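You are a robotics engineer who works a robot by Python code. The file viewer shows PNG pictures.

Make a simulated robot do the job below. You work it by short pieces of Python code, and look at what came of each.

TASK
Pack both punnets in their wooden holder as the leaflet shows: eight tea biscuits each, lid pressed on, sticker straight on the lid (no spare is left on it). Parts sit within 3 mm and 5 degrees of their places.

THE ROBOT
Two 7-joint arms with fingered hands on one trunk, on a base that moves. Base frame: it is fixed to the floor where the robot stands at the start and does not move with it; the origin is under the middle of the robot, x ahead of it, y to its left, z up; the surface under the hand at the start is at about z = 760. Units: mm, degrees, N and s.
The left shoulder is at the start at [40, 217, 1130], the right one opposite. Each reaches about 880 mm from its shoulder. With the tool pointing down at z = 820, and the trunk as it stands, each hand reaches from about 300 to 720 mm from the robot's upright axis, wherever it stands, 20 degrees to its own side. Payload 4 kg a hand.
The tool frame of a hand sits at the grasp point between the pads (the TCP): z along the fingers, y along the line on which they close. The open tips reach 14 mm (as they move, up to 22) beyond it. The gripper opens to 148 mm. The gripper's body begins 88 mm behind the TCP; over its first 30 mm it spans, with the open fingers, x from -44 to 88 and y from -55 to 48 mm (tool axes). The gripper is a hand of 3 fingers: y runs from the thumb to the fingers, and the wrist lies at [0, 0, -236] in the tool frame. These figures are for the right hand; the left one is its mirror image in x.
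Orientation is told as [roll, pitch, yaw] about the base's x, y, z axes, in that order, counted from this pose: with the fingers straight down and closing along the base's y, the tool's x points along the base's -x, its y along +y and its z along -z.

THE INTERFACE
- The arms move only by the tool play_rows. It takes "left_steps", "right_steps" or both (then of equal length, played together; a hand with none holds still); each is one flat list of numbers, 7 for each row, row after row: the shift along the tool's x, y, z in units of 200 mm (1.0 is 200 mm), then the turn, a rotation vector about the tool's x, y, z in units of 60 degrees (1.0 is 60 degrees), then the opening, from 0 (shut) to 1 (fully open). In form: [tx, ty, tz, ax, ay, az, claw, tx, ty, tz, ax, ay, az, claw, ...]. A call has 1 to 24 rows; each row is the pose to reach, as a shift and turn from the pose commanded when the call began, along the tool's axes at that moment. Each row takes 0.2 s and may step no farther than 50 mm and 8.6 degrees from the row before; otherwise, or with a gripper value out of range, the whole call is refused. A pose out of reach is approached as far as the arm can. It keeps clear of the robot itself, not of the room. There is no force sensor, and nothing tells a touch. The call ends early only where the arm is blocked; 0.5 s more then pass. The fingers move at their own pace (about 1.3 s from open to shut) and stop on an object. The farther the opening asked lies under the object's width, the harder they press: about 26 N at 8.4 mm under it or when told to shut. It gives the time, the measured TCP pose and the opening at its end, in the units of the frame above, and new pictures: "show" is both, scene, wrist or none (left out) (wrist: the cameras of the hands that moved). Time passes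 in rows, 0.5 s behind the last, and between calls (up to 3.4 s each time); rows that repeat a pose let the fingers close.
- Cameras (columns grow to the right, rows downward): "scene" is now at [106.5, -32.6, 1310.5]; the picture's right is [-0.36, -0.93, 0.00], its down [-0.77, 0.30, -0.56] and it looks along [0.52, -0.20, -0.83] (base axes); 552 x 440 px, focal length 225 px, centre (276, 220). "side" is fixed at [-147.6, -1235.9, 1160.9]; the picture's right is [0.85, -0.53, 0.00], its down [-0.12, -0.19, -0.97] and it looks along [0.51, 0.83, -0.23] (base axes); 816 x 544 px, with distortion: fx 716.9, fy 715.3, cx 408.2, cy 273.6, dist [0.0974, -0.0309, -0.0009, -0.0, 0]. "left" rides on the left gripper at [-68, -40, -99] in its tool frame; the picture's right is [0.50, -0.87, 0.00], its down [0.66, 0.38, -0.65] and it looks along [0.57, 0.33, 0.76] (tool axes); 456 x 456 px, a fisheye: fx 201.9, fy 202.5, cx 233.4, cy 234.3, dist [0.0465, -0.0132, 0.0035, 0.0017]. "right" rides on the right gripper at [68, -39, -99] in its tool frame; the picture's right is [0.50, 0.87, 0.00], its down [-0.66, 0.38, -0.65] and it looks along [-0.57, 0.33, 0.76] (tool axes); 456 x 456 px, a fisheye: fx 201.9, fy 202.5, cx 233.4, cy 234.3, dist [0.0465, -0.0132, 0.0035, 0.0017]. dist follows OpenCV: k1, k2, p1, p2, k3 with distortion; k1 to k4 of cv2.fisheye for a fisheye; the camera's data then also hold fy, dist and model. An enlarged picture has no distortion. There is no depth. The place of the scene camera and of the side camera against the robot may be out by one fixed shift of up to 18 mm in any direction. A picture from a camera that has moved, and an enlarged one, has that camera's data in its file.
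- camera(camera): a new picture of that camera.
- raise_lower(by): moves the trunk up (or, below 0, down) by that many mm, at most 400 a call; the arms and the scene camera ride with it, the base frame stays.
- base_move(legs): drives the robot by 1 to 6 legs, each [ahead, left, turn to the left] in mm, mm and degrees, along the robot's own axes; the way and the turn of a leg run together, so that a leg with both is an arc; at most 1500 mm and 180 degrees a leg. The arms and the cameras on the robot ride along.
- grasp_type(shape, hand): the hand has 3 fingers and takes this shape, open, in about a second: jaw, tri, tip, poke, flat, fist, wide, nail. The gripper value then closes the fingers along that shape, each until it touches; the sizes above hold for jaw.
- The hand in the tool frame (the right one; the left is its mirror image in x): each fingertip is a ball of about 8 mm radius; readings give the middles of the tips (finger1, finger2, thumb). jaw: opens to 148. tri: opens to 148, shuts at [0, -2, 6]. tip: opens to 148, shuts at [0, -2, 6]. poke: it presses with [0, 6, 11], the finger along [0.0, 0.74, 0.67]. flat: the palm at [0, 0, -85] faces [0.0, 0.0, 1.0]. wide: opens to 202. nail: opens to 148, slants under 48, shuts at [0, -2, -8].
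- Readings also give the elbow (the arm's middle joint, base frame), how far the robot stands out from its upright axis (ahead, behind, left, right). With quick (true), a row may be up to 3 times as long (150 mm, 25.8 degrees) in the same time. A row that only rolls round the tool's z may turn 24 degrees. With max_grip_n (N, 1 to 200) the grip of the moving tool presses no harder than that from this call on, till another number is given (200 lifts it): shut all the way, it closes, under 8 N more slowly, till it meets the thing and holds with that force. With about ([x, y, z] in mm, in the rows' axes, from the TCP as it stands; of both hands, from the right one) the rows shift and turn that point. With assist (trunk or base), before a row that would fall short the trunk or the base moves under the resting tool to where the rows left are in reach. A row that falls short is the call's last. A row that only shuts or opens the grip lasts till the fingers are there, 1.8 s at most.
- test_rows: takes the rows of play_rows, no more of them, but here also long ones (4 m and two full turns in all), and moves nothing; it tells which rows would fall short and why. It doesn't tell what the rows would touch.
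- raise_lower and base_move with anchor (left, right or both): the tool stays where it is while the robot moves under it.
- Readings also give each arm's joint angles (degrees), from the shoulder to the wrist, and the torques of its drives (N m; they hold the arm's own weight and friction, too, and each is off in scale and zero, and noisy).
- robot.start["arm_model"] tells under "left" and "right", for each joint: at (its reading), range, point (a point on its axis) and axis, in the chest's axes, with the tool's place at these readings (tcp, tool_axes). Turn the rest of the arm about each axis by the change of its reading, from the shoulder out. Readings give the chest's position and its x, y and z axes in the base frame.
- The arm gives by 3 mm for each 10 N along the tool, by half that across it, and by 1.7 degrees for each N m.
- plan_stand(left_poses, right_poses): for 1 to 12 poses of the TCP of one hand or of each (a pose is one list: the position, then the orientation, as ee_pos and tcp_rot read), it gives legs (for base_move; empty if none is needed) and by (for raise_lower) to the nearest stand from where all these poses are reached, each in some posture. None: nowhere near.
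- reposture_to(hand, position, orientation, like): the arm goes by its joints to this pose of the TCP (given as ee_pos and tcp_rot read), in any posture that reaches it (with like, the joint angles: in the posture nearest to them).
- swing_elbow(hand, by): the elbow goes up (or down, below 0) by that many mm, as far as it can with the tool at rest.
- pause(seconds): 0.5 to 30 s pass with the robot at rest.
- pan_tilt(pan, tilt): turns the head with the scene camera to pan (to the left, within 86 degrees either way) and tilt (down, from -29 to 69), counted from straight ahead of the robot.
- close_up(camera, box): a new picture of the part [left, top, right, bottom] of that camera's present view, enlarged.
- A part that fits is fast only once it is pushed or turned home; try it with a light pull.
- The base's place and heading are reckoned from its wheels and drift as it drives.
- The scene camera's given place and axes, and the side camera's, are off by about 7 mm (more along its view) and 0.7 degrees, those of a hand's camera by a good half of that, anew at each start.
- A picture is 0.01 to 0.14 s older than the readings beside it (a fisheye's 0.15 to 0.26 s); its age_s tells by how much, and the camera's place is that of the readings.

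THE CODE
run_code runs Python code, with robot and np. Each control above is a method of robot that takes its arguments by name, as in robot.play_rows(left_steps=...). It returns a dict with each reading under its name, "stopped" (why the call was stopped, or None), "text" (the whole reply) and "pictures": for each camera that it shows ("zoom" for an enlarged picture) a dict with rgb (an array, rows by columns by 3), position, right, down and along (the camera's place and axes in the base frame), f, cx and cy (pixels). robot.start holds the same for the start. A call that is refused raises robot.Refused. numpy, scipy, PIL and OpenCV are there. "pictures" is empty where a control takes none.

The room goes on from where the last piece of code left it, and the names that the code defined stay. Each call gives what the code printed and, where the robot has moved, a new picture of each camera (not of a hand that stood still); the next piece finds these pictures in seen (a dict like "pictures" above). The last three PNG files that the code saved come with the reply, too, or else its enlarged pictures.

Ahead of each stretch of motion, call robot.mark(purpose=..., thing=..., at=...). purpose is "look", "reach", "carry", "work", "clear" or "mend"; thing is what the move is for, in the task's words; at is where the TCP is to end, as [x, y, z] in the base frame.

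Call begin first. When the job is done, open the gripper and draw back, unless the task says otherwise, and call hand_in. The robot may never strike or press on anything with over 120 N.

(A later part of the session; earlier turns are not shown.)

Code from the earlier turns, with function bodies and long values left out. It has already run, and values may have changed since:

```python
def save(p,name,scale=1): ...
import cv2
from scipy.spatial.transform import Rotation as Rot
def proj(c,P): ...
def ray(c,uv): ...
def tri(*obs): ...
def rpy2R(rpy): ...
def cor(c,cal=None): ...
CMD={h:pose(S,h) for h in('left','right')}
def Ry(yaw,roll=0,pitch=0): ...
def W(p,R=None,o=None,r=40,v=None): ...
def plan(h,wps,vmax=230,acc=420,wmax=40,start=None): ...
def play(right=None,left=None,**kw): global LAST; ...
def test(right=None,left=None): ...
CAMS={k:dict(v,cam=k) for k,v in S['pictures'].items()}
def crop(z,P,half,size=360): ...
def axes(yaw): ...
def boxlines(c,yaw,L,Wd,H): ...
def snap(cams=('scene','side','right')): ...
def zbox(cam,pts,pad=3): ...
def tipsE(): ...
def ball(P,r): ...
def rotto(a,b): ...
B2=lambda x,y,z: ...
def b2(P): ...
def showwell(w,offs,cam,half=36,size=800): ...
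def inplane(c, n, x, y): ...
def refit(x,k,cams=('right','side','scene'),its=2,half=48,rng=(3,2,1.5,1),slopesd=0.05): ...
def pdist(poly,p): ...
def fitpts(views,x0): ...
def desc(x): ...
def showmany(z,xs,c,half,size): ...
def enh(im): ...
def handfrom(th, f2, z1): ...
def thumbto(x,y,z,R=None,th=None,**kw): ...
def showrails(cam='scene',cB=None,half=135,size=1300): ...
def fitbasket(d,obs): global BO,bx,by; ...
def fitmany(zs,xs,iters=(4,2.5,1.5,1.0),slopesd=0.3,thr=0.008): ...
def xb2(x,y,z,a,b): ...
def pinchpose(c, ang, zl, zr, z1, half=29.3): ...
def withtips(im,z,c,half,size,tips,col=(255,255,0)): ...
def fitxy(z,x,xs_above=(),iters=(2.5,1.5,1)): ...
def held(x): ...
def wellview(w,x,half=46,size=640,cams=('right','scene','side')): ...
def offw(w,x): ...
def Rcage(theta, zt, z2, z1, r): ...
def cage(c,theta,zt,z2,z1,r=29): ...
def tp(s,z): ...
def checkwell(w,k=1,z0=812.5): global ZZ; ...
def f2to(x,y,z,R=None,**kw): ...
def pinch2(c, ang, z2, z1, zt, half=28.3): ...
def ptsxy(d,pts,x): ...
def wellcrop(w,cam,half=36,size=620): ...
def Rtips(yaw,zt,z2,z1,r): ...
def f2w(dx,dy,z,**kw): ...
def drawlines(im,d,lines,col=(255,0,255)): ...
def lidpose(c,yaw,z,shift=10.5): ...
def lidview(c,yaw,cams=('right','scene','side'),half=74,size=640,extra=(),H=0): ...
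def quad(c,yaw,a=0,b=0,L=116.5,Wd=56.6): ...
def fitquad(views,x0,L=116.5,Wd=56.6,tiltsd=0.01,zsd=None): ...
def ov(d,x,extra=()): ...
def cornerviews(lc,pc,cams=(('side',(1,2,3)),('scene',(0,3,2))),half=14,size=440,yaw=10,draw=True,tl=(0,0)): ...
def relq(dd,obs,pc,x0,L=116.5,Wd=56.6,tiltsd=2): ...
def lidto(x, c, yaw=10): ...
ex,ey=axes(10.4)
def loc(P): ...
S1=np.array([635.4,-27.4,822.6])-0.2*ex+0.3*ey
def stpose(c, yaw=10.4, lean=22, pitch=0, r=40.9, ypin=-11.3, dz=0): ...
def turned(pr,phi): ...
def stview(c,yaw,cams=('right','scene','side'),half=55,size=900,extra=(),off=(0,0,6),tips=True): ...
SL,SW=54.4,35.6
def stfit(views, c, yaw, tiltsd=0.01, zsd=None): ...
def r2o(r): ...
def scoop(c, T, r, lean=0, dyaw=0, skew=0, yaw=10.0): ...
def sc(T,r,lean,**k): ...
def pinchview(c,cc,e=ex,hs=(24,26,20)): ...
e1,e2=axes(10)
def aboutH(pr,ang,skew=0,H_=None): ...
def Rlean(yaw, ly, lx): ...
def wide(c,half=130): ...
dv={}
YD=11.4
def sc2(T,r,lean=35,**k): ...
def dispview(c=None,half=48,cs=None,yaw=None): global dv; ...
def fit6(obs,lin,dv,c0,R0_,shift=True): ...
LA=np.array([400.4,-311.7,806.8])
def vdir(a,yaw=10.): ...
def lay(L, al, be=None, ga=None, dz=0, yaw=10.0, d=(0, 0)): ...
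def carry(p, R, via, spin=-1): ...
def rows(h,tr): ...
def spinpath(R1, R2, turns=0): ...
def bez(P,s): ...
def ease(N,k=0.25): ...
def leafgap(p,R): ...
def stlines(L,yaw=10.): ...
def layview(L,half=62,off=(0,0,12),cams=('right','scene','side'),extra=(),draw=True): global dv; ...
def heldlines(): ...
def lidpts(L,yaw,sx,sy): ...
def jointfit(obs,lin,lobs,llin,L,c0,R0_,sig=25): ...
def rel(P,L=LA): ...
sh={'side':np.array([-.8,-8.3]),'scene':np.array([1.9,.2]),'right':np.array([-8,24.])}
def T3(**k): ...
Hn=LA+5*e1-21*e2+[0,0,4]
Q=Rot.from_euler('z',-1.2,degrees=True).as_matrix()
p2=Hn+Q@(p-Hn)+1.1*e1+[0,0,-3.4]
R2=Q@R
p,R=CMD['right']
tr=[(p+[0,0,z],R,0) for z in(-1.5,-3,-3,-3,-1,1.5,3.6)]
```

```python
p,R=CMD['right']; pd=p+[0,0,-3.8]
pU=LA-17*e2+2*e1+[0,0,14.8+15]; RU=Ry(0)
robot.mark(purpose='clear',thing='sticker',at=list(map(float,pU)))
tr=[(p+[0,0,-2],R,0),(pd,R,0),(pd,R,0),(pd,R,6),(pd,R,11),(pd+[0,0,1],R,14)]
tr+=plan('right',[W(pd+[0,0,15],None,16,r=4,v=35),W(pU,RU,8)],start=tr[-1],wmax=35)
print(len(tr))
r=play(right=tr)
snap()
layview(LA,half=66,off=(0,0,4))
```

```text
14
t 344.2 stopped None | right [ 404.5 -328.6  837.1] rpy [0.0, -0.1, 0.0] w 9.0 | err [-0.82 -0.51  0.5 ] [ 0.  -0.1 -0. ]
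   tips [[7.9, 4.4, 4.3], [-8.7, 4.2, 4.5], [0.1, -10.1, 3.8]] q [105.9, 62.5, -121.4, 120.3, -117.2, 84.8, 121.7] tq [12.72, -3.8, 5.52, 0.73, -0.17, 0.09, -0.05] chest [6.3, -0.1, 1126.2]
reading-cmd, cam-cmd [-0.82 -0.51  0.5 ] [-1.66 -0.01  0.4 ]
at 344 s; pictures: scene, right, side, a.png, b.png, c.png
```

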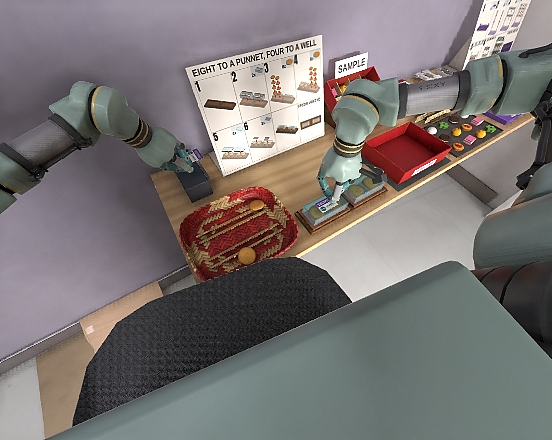

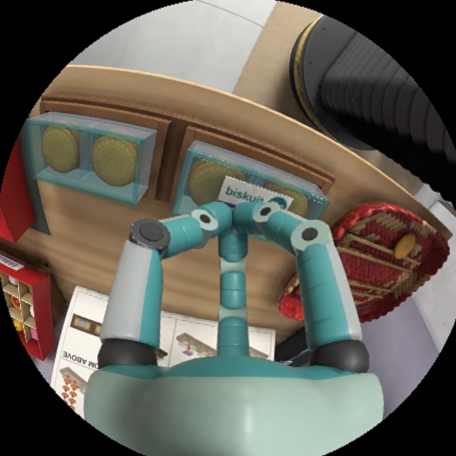

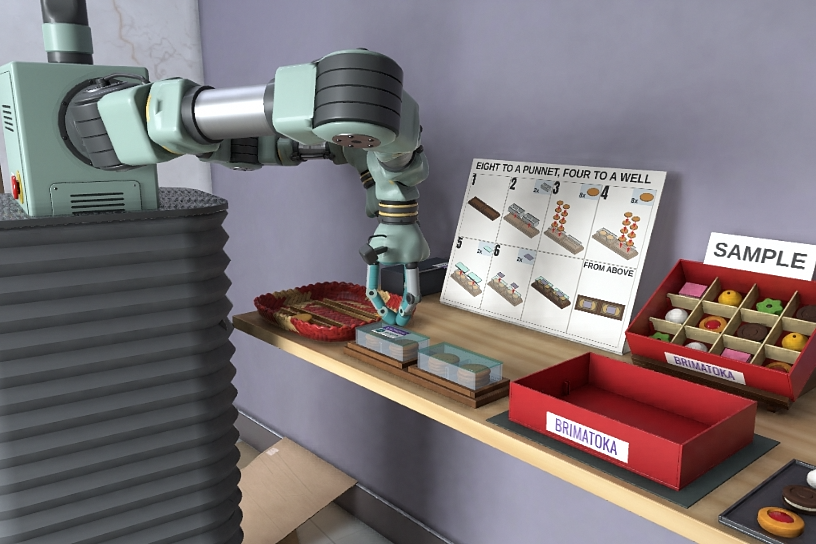

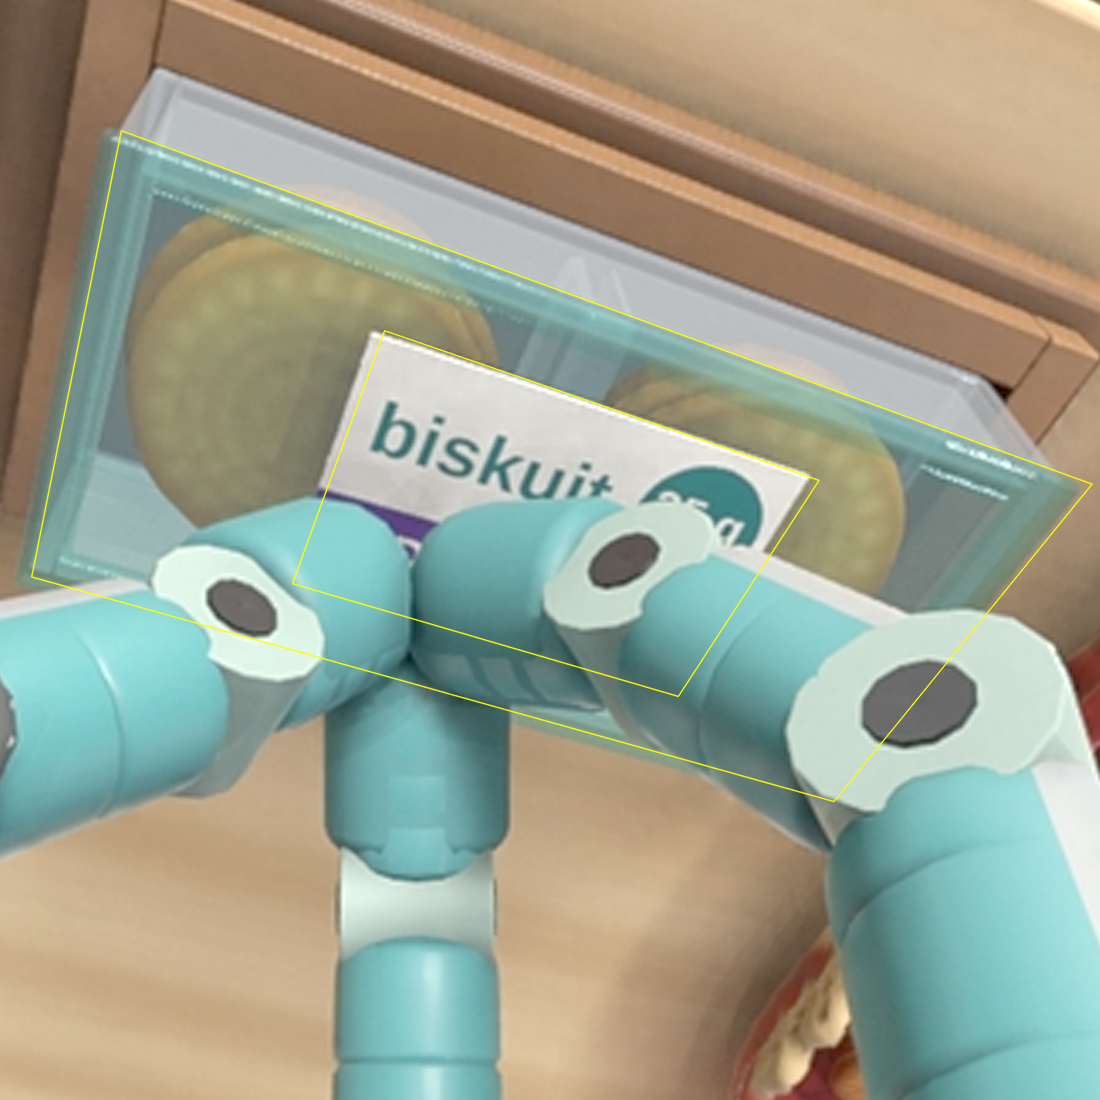

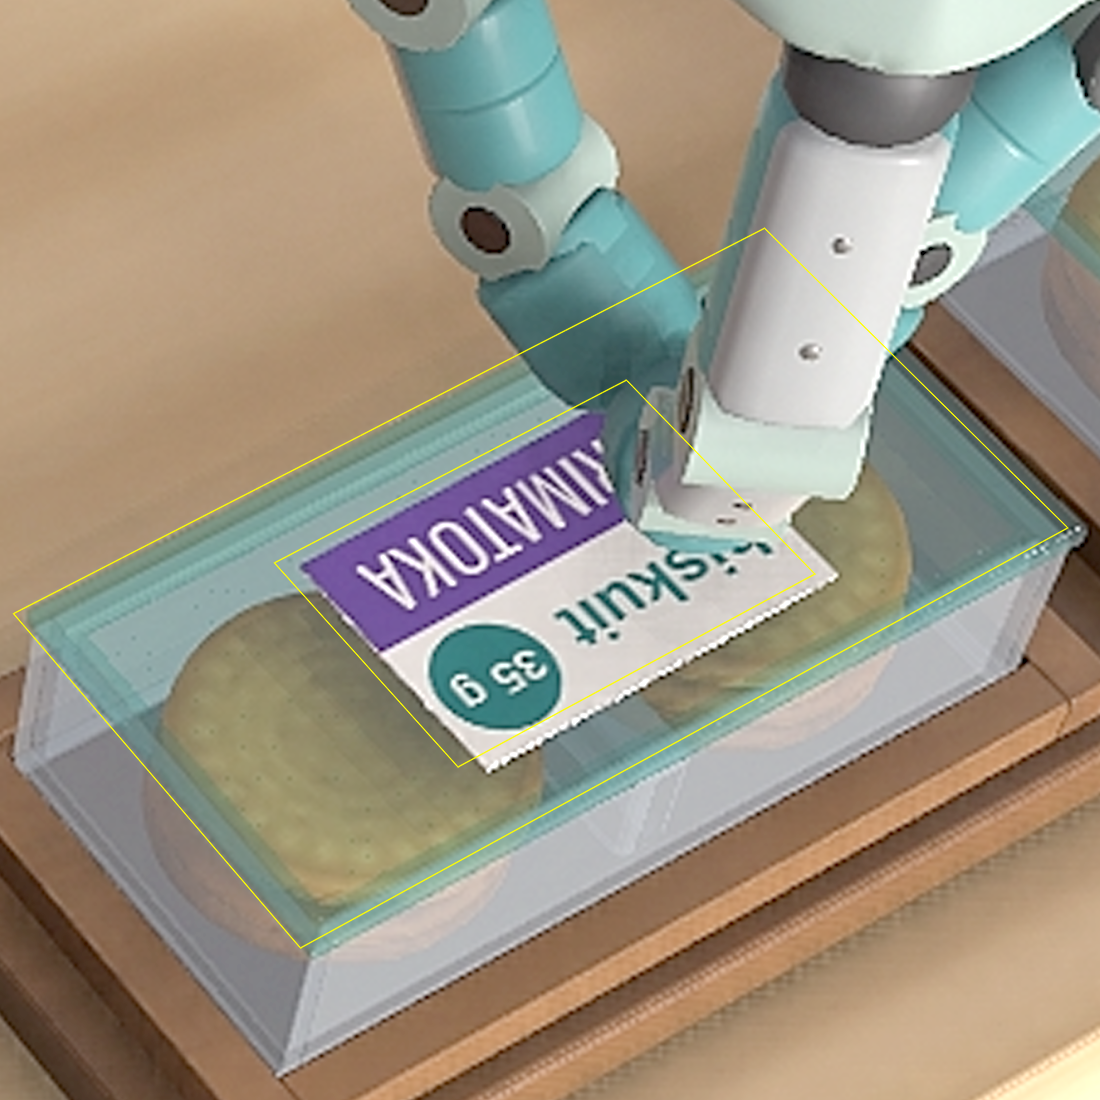

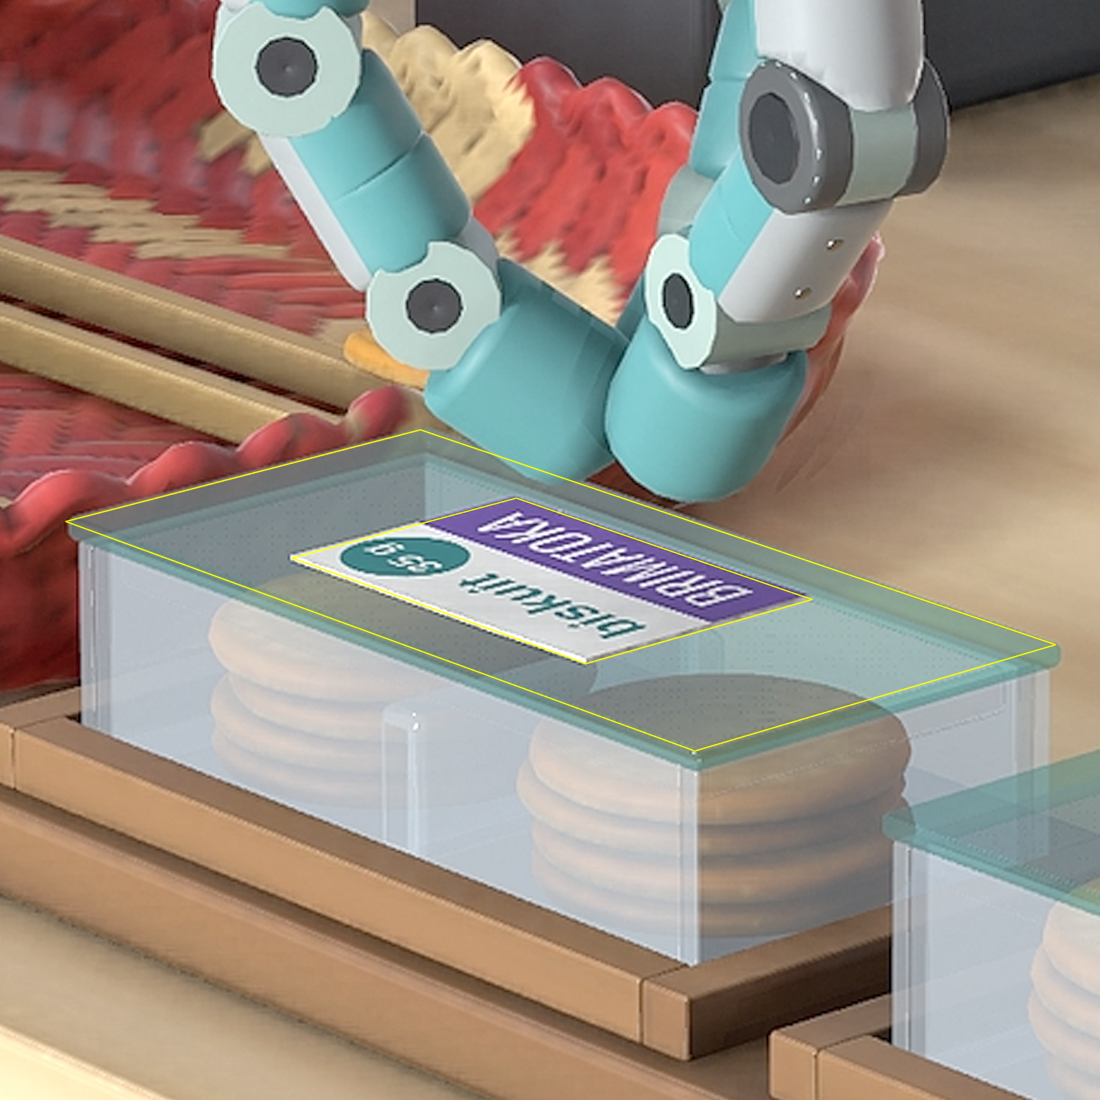

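```python
snap(('scene','side','right','left'))
def G(x,y,z): return S1*[1,1,0]+x*ex+y*ey+[0,0,z]
cc=G(0,30,800)
grid=[np.array([G(x,-60,800),G(x,140,800)]) for x in(-140,-120,-100,-80)]
gridT=[np.array([G(-100,y,762.5),G(150,y,762.5)]) for y in(120,140,160,180)]
dbox=[np.array([G(x,y,821.3) for x,y in((-43,3),(122,3),(122,71),(-43,71),(-43,3))])]
leaf=[np.array([G(4.4+0.332*(z-768),-56,z) for z in(765,1050)])]
S2n=S1+81.1*ex-2*ey
for cam,n in(('scene','a'),('side','b')):
    z=zbox(cam,ball(cc,200),3); d=crop(z,cc,185,1200); dv[cam]=d; im=enh(d['rgb']).copy()
    im=drawlines(im,d,grid,(255,255,0)); im=drawlines(im,d,gridT,(0,255,255)); im=drawlines(im,d,dbox+leaf+[boxlines(S2n,YD+90,SL,SW,0)[0]],(0,255,0)); save(im,n+'.png')
c=dict(CAMS['left']); im=cv2.resize(c['rgb'],None,fx=2.6,fy=2.6,interpolation=cv2.INTER_CUBIC)
for L in dbox+leaf+gridT+[boxlines(S2n,YD+90,SL,SW,0)[0]]:
    P=np.vstack([np.linspace(a,b,30) for a,b in zip(L[:-1],L[1:])]); cv2.polylines(im,[np.round(proj(cor(c),P)*2.6).astype(np.int32)],False,(0,255,0),1,cv2.LINE_AA)
save(im,'c.png'); print(S1,S2n)
```

```text
reading-cmd, cam-cmd [-0.82 -0.51  0.5 ] [-1.66 -0.01  0.4 ]
[635.15 -27.14 822.6 ] [715.28 -14.47 822.6 ]
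at 344 s; pictures: a.png, b.png, c.png
```

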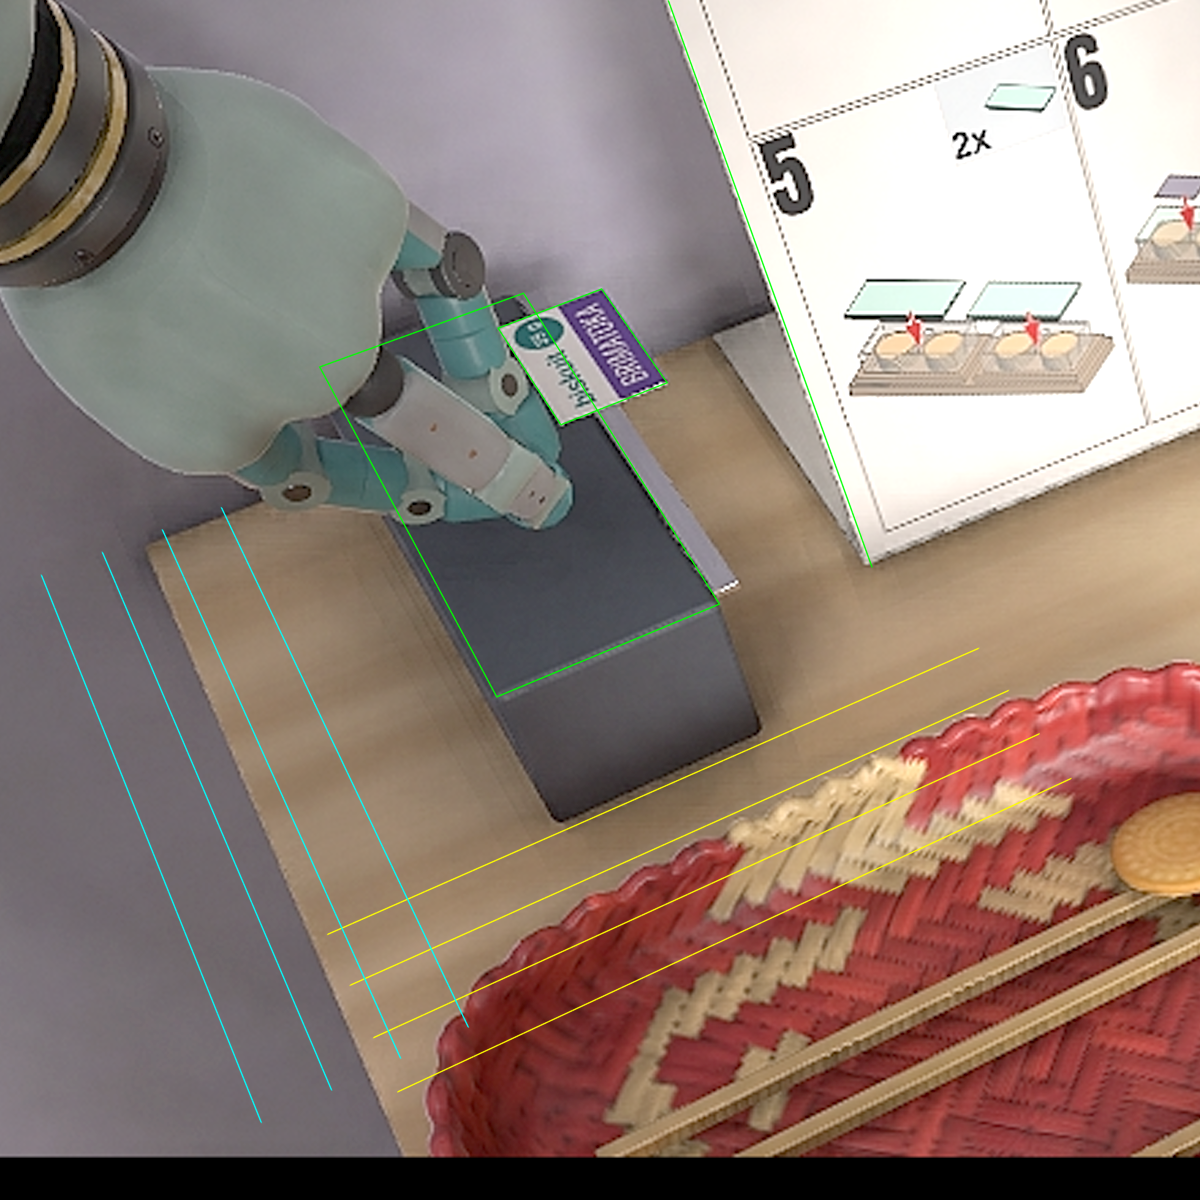

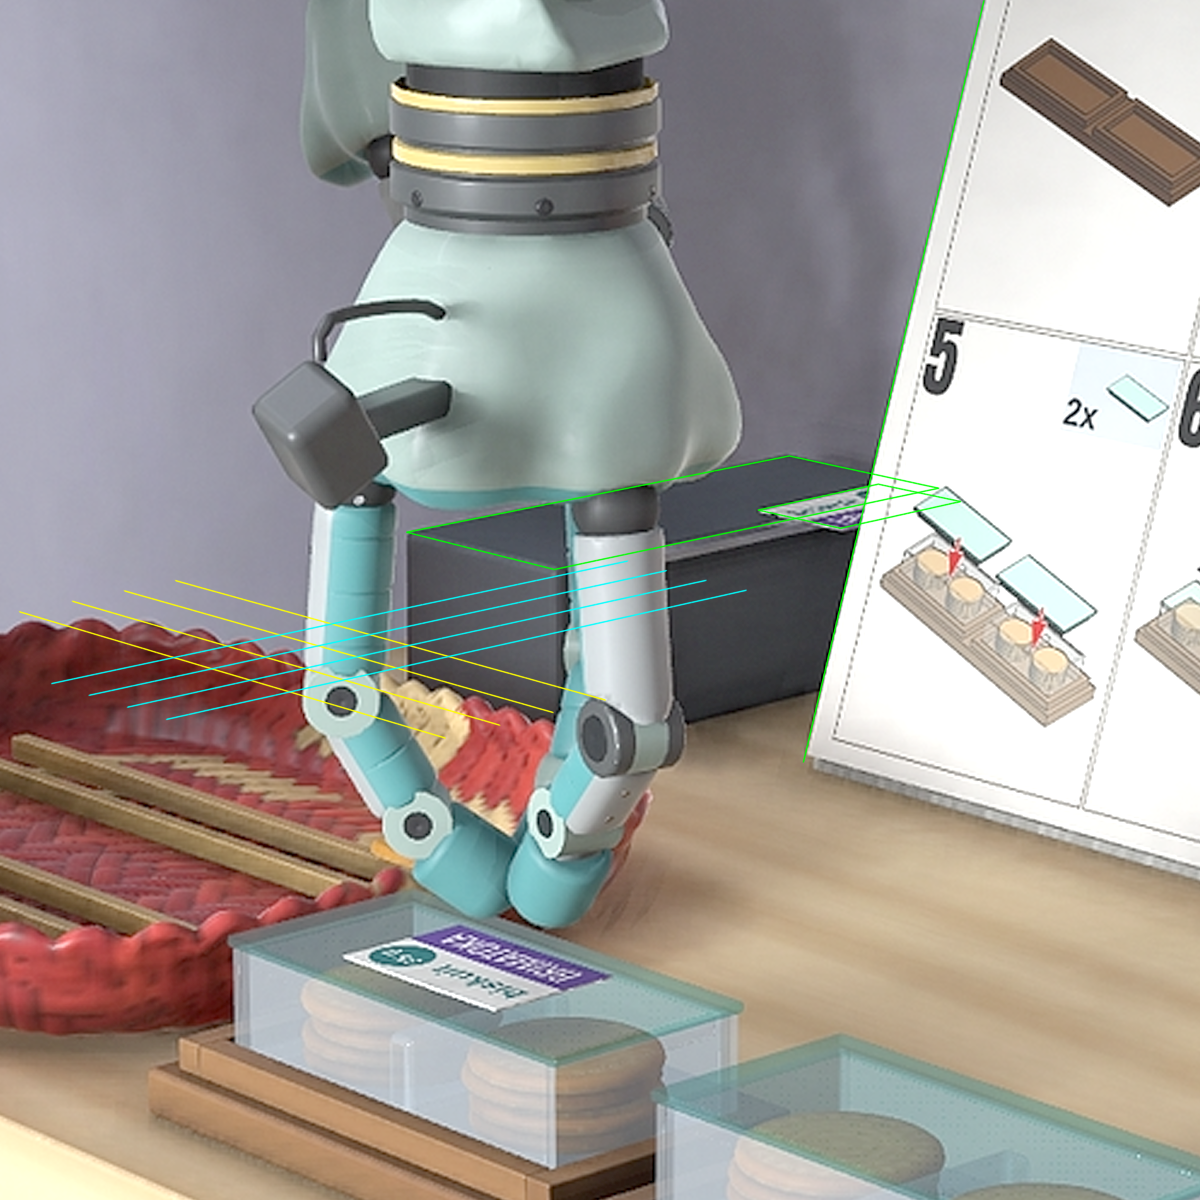

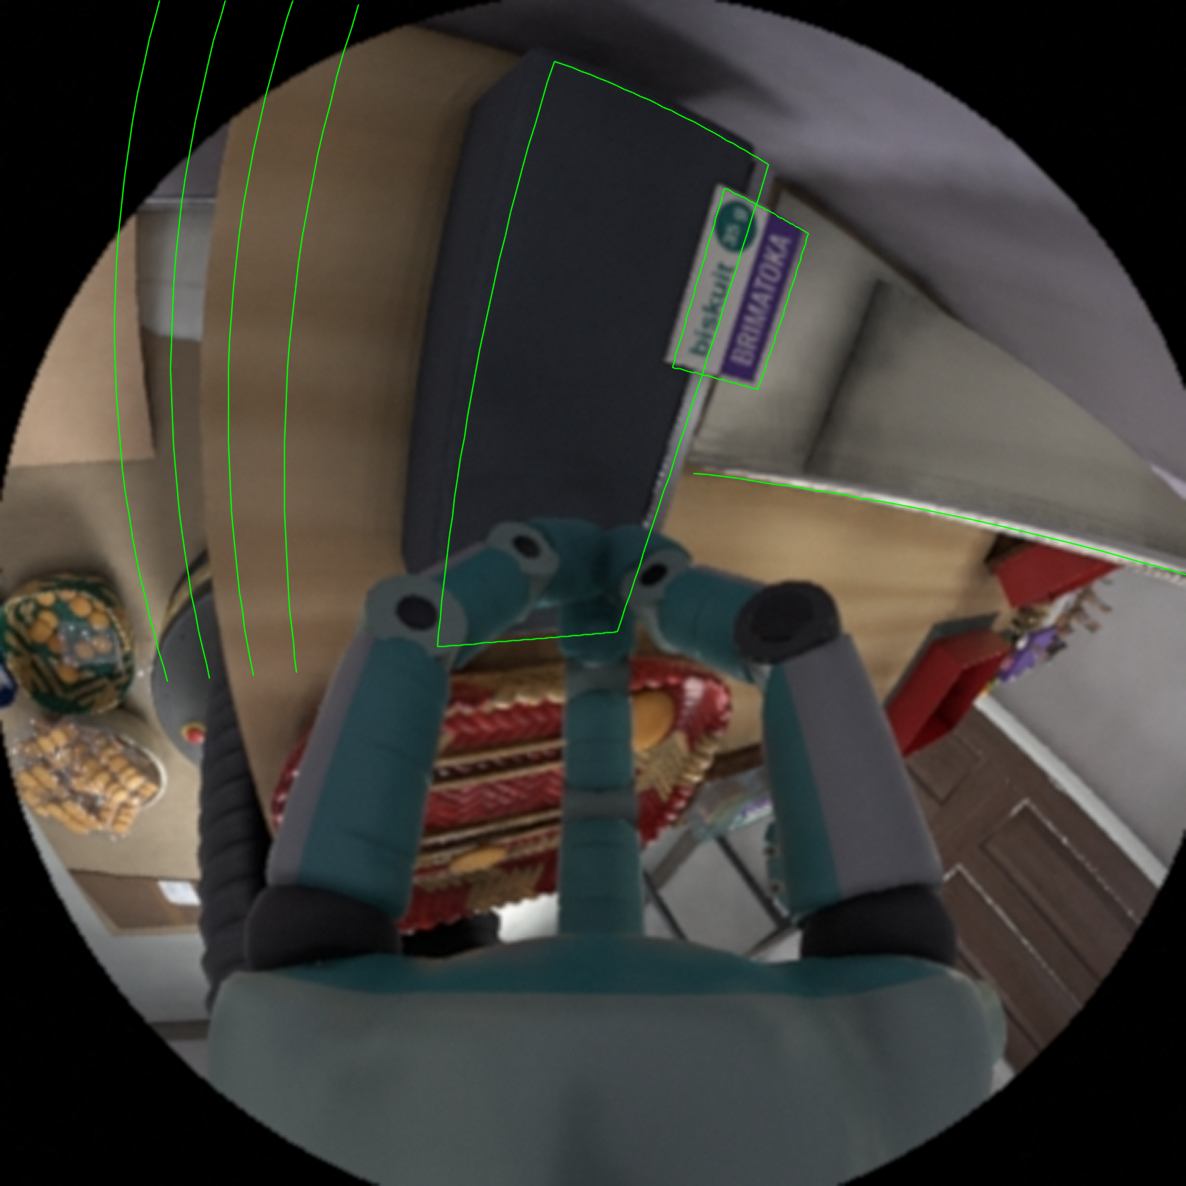

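```python
def handsph(p,R,r=7,left=False):
    S=[]; m=-1 if left else 1
    for d in([.866*m,.5,0],[-.866*m,.5,0],[0,-1,0]):
        d=np.array(d); tip=d*r+[0,0,6]; j2=d*(r+17-0.17*(r-7))+[0,0,-9-0.12*(r-7)]; kn=d*(45+0.42*(r-7))+[0,0,-36-0.08*(r-7)]; bs=d*37+[0,0,-85]
        for a,b,ra,rb in((tip,j2,9.5,11),(j2,kn,10,12),(kn,bs,12,11)):
            for s in np.linspace(0,1,5): S.append((a+(b-a)*s,ra+(rb-ra)*s))
        S.append((d*33+[0,0,-100],19)); S.append((d*22+[0,0,-122],20))
    for z,rad in((-112,34),(-140,33),(-165,33),(-185,34),(-205,42),(-236,50)): S.append((np.array([0,0,z]),rad))
    S.append((np.array([70*m,-40,-103]),21)); S.append((np.array([48*m,-28,-108]),12))
    return np.array([p+R@s[0] for s in S]),np.array([s[1] for s in S])
def locs(P): P=np.array(P)-S1*[1,1,0]; return np.stack([P@ex,P@ey,P[:,2]],1)
def boardgap(p,R,r=7,left=False):
    C,rad=handsph(p,R,r,left); L=locs(C)
    dn=(4.4+0.332*(L[:,2]-768)-L[:,0])*0.949; dy=L[:,1]+56; dz=((L[:,2]-1050)*0.949+(L[:,0]-98)*0.315)
    D=np.stack([dn,dy,dz],1); g=np.where((D>0).any(1),np.linalg.norm(np.maximum(D,0),axis=1),D.max(1))-rad
    return round(g.min(),1),round((143-L[:,0]-rad).min(),1)
def handgap(a,b):
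    (C1,r1),(C2,r2)=a,b; return round((np.linalg.norm(C1[:,None]-C2[None],axis=2)-r1[:,None]-r2[None]).min(),1)
def scT(c,T,r,lean=35,skew=0,dyaw=0,yaw=None):
    # thumb's tip at c+(x',y',z) T
    yaw=YD if yaw is None else yaw; a,b=axes(yaw)
    R=Rot.from_rotvec(np.radians(-skew)*b).as_matrix()@Rot.from_euler('z',dyaw,degrees=True).as_matrix()@Rot.from_rotvec(np.radians(lean)*a).as_matrix()@Ry(yaw)
    return np.array(c)+T[0]*a+T[1]*b+[0,0,T[2]]-R@np.array([0,-r,6]),R
print('check on S1 pose',boardgap(np.array([629.7,-46.4,852.4]),rpy2R([-19,30,-113.5])))
for sx,sy in((-48,0),(-48,20),(-48,40),(-48,55),(-35,35)):
    for lean,skew in((35,0),(35,6),(30,0),(30,6),(25,0),(25,6)):
        c=S2n+sx*ex+sy*ey
        a=scT(c,(-18,-28,-9),23,lean,skew); b=scT(c,(-13,-17,21),7,lean,skew); b0=scT(c,(-18,-16,0),7,lean,skew)
        print(sx,sy,lean,skew,boardgap(*a,23),boardgap(*b0),boardgap(*b))
```

```text
check on S1 pose (np.float64(20.8), np.float64(100.3))
-48 0 35 0 (np.float64(-8.3), np.float64(70.9)) (np.float64(-8.4), np.float64(75.3)) (np.float64(-6.6), np.float64(70.3))
-48 0 35 6 (np.float64(-3.8), np.float64(77.8)) (np.float64(-1.7), np.float64(82.2)) (np.float64(0.1), np.float64(77.2))
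-48 0 30 0 (np.float64(-5.4), np.float64(71.0)) (np.float64(-6.0), np.float64(75.6)) (np.float64(-4.6), np.float64(70.6))
-48 0 30 6 (np.float64(-2.9), np.float64(77.7)) (np.float64(-0.3), np.float64(82.3)) (np.float64(1.5), np.float64(77.3))
-48 0 25 0 (np.float64(-2.9), np.float64(71.1)) (np.float64(-0.3), np.float64(75.9)) (np.float64(1.0), np.float64(70.9))
-48 0 25 6 (np.float64(-1.8), np.float64(77.6)) (np.float64(1.0), np.float64(82.3)) (np.float64(2.9), np.float64(77.3))
-48 20 35 0 (np.float64(-3.1), np.float64(70.9)) (np.float64(-1.9), np.float64(75.3)) (np.float64(-0.2), np.float64(70.3))
-48 20 35 6 (np.float64(-1.2), np.float64(77.8)) (np.float64(-0.7), np.float64(82.2)) (np.float64(1.0), np.float64(77.2))
-48 20 30 0 (np.float64(-1.7), np.float64(71.0)) (np.float64(-0.0), np.float64(75.6)) (np.float64(1.5), np.float64(70.6))
-48 20 30 6 (np.float64(0.5), np.float64(77.7)) (np.float64(1.6), np.float64(82.3)) (np.float64(3.2), np.float64(77.3))
-48 20 25 0 (np.float64(-0.4), np.float64(71.1)) (np.float64(2.0), np.float64(75.9)) (np.float64(3.4), np.float64(70.9))
-48 20 25 6 (np.float64(2.2), np.float64(77.6)) (np.float64(4.0), np.float64(82.3)) (np.float64(5.5), np.float64(77.3))
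-48 40 35 0 (np.float64(6.7), np.float64(70.9)) (np.float64(6.6), np.float64(75.3)) (np.float64(8.0), np.float64(70.3))
-48 40 35 6 (np.float64(8.4), np.float64(77.8)) (np.float64(11.4), np.float64(82.2)) (np.float64(12.0), np.float64(77.2))
-48 40 30 0 (np.float64(9.8), np.float64(71.0)) (np.float64(11.4), np.float64(75.6)) (np.float64(13.2), np.float64(70.6))
-48 40 30 6 (np.float64(10.9), np.float64(77.7)) (np.float64(14.5), np.float64(82.3)) (np.float64(15.2), np.float64(77.3))
-48 40 25 0 (np.float64(12.3), np.float64(71.1)) (np.float64(14.8), np.float64(75.9)) (np.float64(16.3), np.float64(70.9))
-48 40 25 6 (np.float64(13.6), np.float64(77.6)) (np.float64(17.6), np.float64(82.3)) (np.float64(17.8), np.float64(77.3))
-48 55 35 0 (np.float64(11.5), np.float64(70.9)) (np.float64(11.0), np.float64(75.3)) (np.float64(12.5), np.float64(70.3))
-48 55 35 6 (np.float64(18.9), np.float64(77.8)) (np.float64(17.6), np.float64(82.2)) (np.float64(19.2), np.float64(77.2))
-48 55 30 0 (np.float64(16.6), np.float64(71.0)) (np.float64(15.9), np.float64(75.6)) (np.float64(17.1), np.float64(70.6))
-48 55 30 6 (np.float64(23.9), np.float64(77.7)) (np.float64(22.7), np.float64(82.3)) (np.float64(24.0), np.float64(77.3))
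-48 55 25 0 (np.float64(22.6), np.float64(71.1)) (np.float64(21.6), np.float64(75.9)) (np.float64(22.5), np.float64(70.9))
-48 55 25 6 (np.float64(27.0), np.float64(77.6)) (np.float64(28.4), np.float64(82.3)) (np.float64(29.5), np.float64(77.3))
-35 35 35 0 (np.float64(-6.1), np.float64(57.9)) (np.float64(-6.7), np.float64(62.3)) (np.float64(-5.3), np.float64(57.3))
-35 35 35 6 (np.float64(-2.7), np.float64(64.8)) (np.float64(-1.3), np.float64(69.2)) (np.float64(-0.3), np.float64(64.2))
-35 35 30 0 (np.float64(-1.3), np.float64(58.0)) (np.float64(-1.0), np.float64(62.6)) (np.float64(0.4), np.float64(57.6))
-35 35 30 6 (np.float64(0.7), np.float64(64.7)) (np.float64(2.7), np.float64(69.3)) (np.float64(3.5), np.float64(64.3))
-35 35 25 0 (np.float64(1.6), np.float64(58.1)) (np.float64(1.6), np.float64(62.9)) (np.float64(3.2), np.float64(57.9))
-35 35 25 6 (np.float64(4.4), np.float64(64.6)) (np.float64(6.9), np.float64(69.3)) (np.float64(6.9), np.float64(64.3))
at 344 s; pictures: none, as the robot has not moved
```

```python
def dabs(L,Rr,o=6,ys=(-15,0,15),xs=(2,0,0),zp=813.0,zu=824.5):
    tr=[]; cur=CMD['right'][0]
    for i,(x,y) in enumerate(zip(xs,ys)):
        q=L*[1,1,0]+(x+0.8)*e1+y*e2
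        if i==0: zs=[cur[2]-4,cur[2]-10,821,817,zp,zp,819]; tr+=[((cur*[1,1,0])*(1-min(1,(k+1)/3))+q*min(1,(k+1)/3)+[0,0,z],Rr,o) for k,z in enumerate(zs)]
        else: tr+=[(qp*.85+q*.15+[0,0,zu],Rr,o),(qp*.15+q*.85+[0,0,zu],Rr,o)]+[(q+[0,0,z],Rr,o) for z in(819,zp,zp,819)]
        qp=q
    return tr
tr=dabs(LA,RU)
robot.mark(purpose='work',thing='sticker (press it flat on the left lid)',at=list(map(float,tr[-2][0])))
r=play(right=tr[:-1])
snap()
layview(LA,half=66,off=(0,0,4),cams=('scene','side'))
```

```text
t 348.3 stopped None | right [ 399.3 -296.9  821. ] rpy [-0.4, -0.3, -0.1] w 6.3 | err [ 0.72 -0.11  8.  ] [-0.4 -0.3 -0.1]
   tips [[9.7, 4.4, 5.6], [-9.3, 5.2, 6.1], [-0.3, -10.7, 6.3]] q [102.9, 58.3, -121.0, 122.8, -119.6, 82.7, 130.1] tq [6.09, -4.29, 1.32, 0.77, 0.28, -0.92, -0.1] chest [3.7, 0.1, 1123.3]
reading-cmd, cam-cmd [ 0.72 -0.11  8.  ] [-0.97  0.45  9.3 ]
at 348 s; pictures: scene, right, side, a.png, b.png
```

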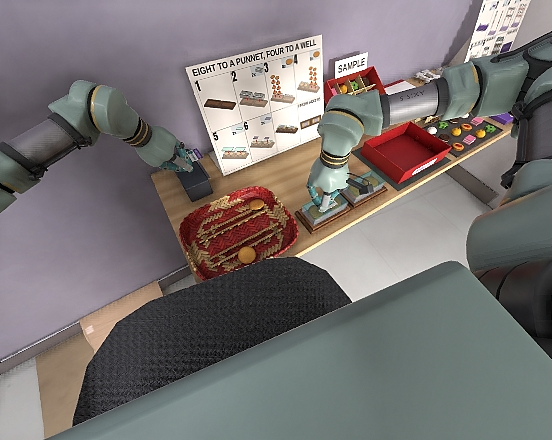

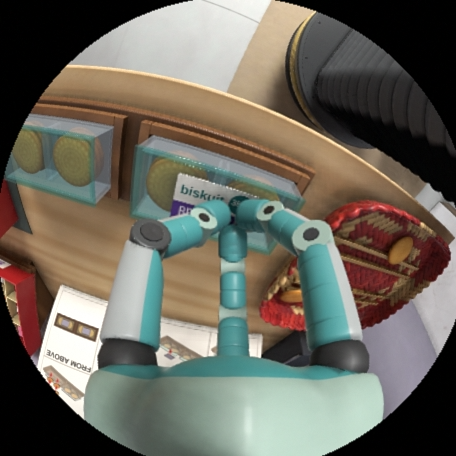

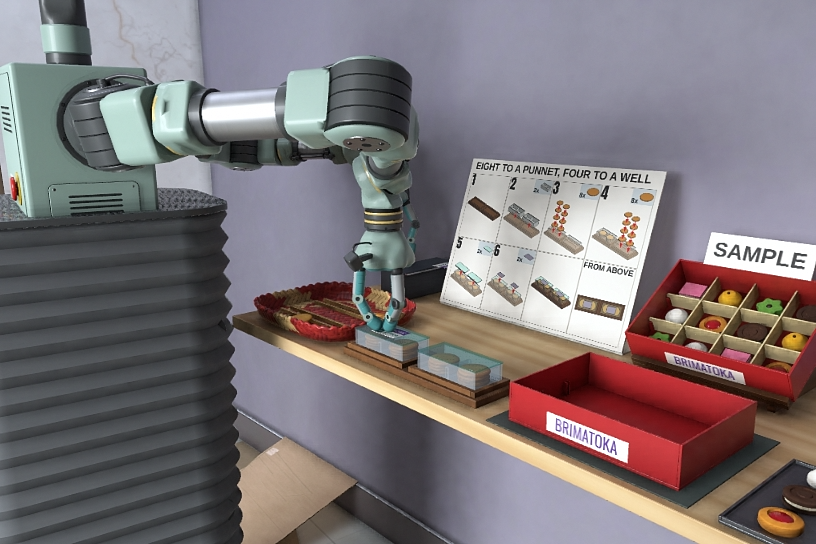

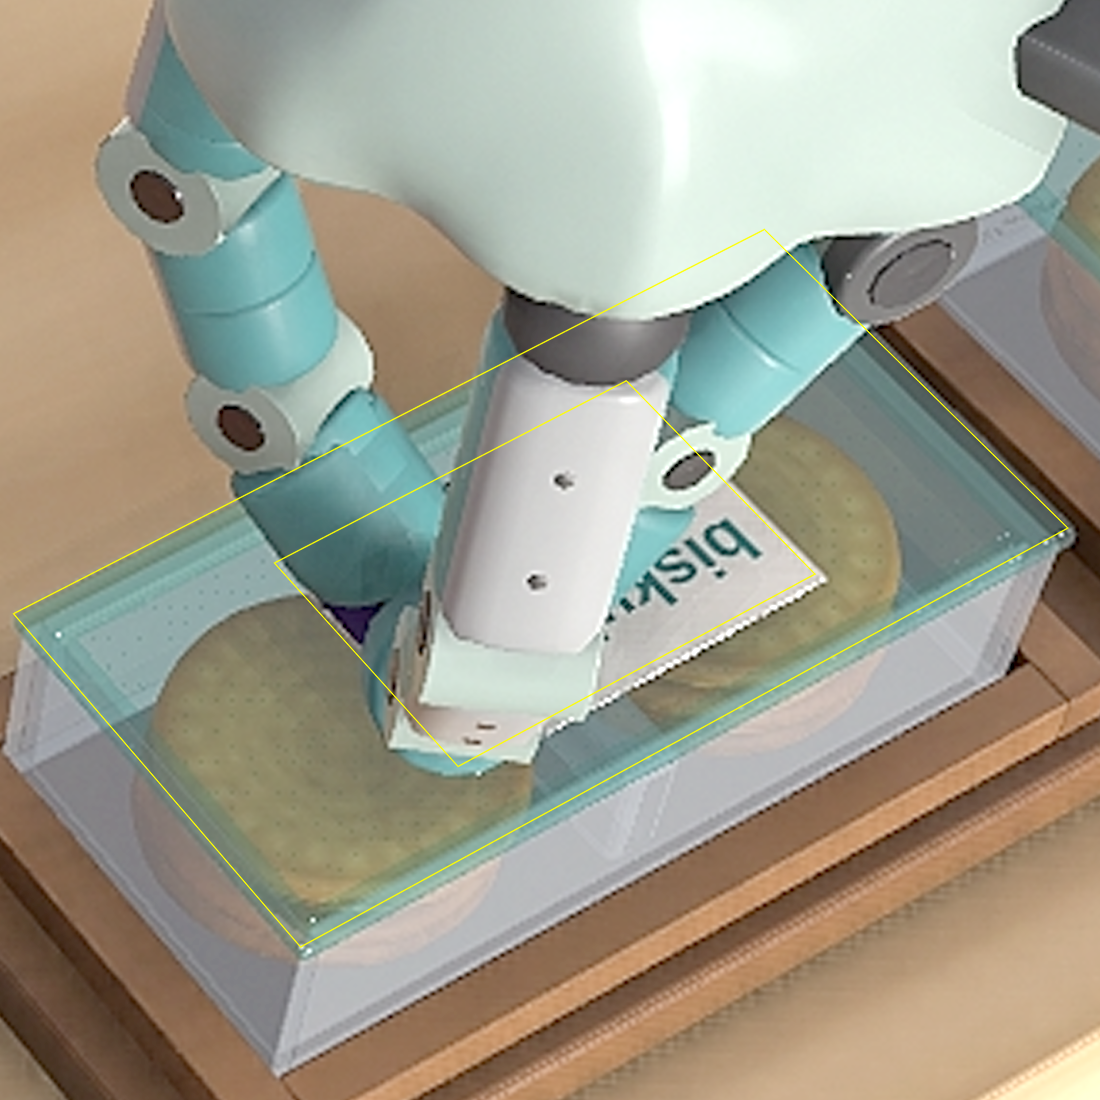

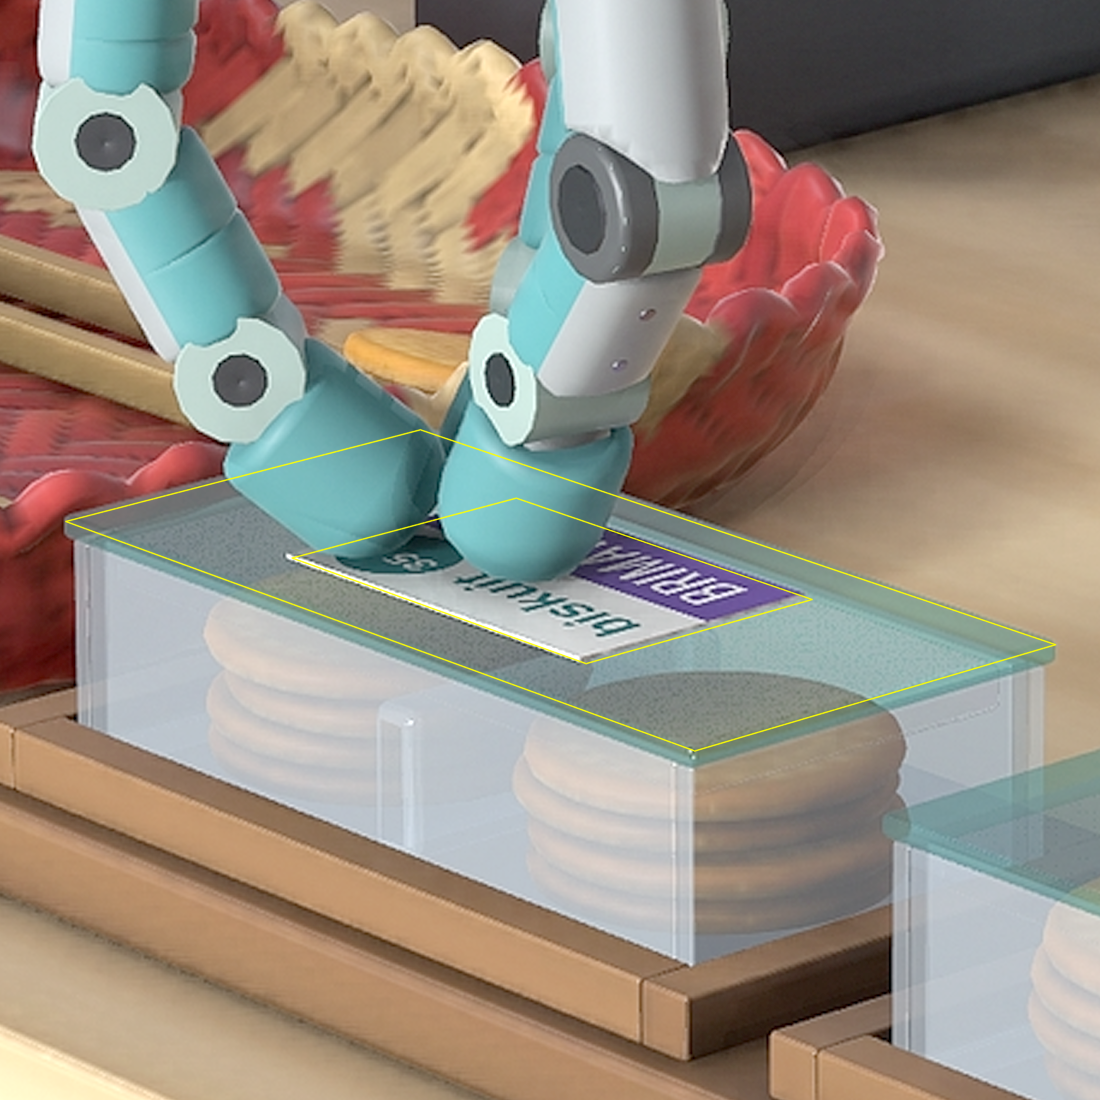

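```python
pl,Rl=CMD['left']; print(loc(pl))
P0=G(31,33,815); P1=G(31-48,33+48,815); P2=G(31-44,33+44,815)
tl=plan('left',[W(G(31,33,853),Rl,0,r=10,v=90),W(P0,Rl,0,v=40)])
tl+=plan('left',[W(P1,Rl,0,v=40)],start=tl[-1],acc=150); tl+=[(P2,Rl,0)]
c2=S2n-45*ex+36*ey
ps,Rs=scT(c2,(-18,-28,-9),23,35,0,yaw=4)
ph=ps-42*Rs[:,2]-18*ex
p,R=CMD['right']
tr=plan('right',[W(p+[0,0,45],None,None,r=25,v=120),W(G(-110,-110,905),None,None,r=80),W(ph,Rs,r2o(23))],vmax=130,acc=300)
print(len(tl),len(tr),r2o(23),loc(ph),loc(ps))
N=max(len(tl),len(tr)); ext=lambda t:t+[t[-1]]*(N-len(t))
print([handgap(handsph(a[0],a[1],a[2]/2+8),handsph(b[0]+[0,0,max(0,835-b[0][2])],b[1],7,True)) for a,b in zip(ext(tr),ext(tl))])
print([boardgap(a[0],a[1],a[2]/2+8)[0] for a in tr])
lh=handsph(G(31-44,33+44,835),Rl,7,True)
for T,rr in(((-18,-28,-9),23),((-18,-16,0),7),((-13,-17,21),7)):
    a=scT(c2,T,rr,35,0,yaw=4); print(handgap(handsph(*a,rr),lh),boardgap(*a,rr))
test(right=tr+plan('right',[W(ps,Rs,r2o(23))],start=tr[-1]),left=tl)
```

```text
[  3.3  37.8 860.7]
19 18 29.791666666666668 [ -3.9  -0.5 866.1] [ 16.8  23.5 831.7]
[np.float64(293.5), np.float64(299.9), np.float64(294.8), np.float64(275.0), np.float64(254.0), np.float64(232.9), np.float64(212.6), np.float64(193.3), np.float64(173.5), np.float64(153.7), np.float64(135.3), np.float64(117.1), np.float64(100.3), np.float64(84.8), np.float64(66.8), np.float64(49.4), np.float64(41.7), np.float64(40.6), np.float64(36.1)]
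[np.float64(245.0), np.float64(250.6), np.float64(249.8), np.float64(234.2), np.float64(216.4), np.float64(198.6), np.float64(180.8), np.float64(163.0), np.float64(144.9), np.float64(126.4), np.float64(107.8), np.float64(89.1), np.float64(70.4), np.float64(52.1), np.float64(37.6), np.float64(32.4), np.float64(30.4), np.float64(27.1)]
11.0 (np.float64(10.2), np.float64(69.7))
16.5 (np.float64(12.4), np.float64(75.8))
17.1 (np.float64(13.9), np.float64(71.0))
22 rows: every row is in reach
left fingertips at the last pose, as now bent (base frame): [[610.0, 53.0, 807.0], [604.0, 46.0, 808.0], [613.0, 45.0, 811.0]]
right fingertips at the last pose, as now bent (base frame): [[638.0, 6.0, 829.0], [656.0, 7.0, 829.0], [648.0, -7.0, 820.0]]
at 348 s; pictures: scene, side
```

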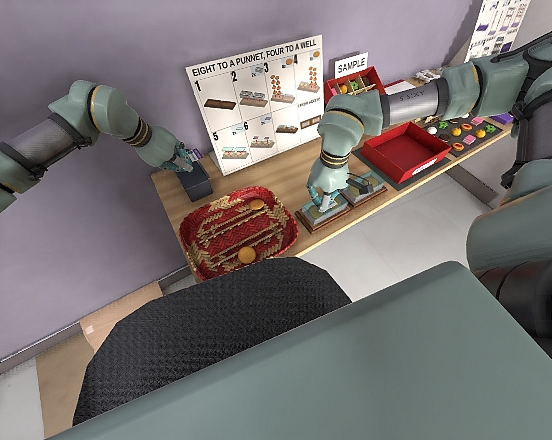

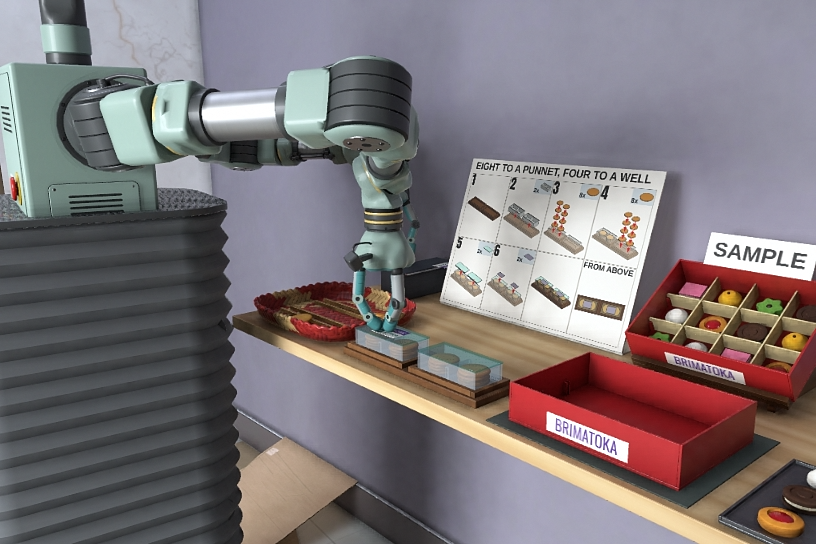

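```python
robot.mark(purpose='reach',thing='second sticker (left hand slides and holds the dispenser)',at=list(map(float,ph)))
tr2=tr[:1]+tr
tr2[0]=(p+[0,0,2],R,6)
r=play(right=tr2,left=tl)
snap()
cc=G(10,50,810)
for cam,n in(('scene','a'),('side','b'),('right','c')):
    h=130 if cam!='right' else 60
    c3=cc if cam!='right' else c2
    z=zbox(cam,ball(c3,h+10),3); d=crop(z,c3,h,1100); dv[cam]=d; im=enh(d['rgb']).copy()
    im=drawlines(im,d,dbox,(0,255,0)); im=drawlines(im,d,[boxlines(c2,4+90,SL,SW,0)[0]],(255,255,0)); save(im,n+'.png')
```

```text
t 353.4 stopped None | right [631.9 -29.3 866.8] rpy [35.1, 0.1, 3.9] w 27.2 | err [ 0.48 -1.01  0.69] [ 0.09  0.11 -0.1 ]
   tips [[18.7, 10.8, 6.5], [-19.1, 10.7, 6.1], [-0.5, -23.1, 6.7]] q [85.8, 17.9, -94.9, 53.5, -79.3, 77.9, 90.6] tq [21.19, -0.69, 5.36, 0.05, 0.42, 0.07, -0.15] chest [3.4, -0.7, 1127.0]
t 353.4 stopped None | left [612.7  45.4 832.5] rpy [-26.0, 11.9, 54.6] w 0.1 | err [ 4.24 -0.85 17.5 ] [-0.98 -1.5  -0.23]
   tips [[-6.3, -4.0, 2.5], [3.7, -2.0, 4.4], [-0.3, -9.9, 7.7]] q [74.2, 26.7, -79.5, 83.8, -123.7, 74.2, 1.8] tq [1.11, 5.0, -4.19, -1.19, 0.26, 4.03, -0.03] chest [3.4, -0.7, 1127.0]
reading-cmd, cam-cmd [ 0.48 -1.01  0.69] [-0.25 -0.14 -0.  ]
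at 353 s; pictures: scene, right, left, side, a.png, b.png, c.png
```

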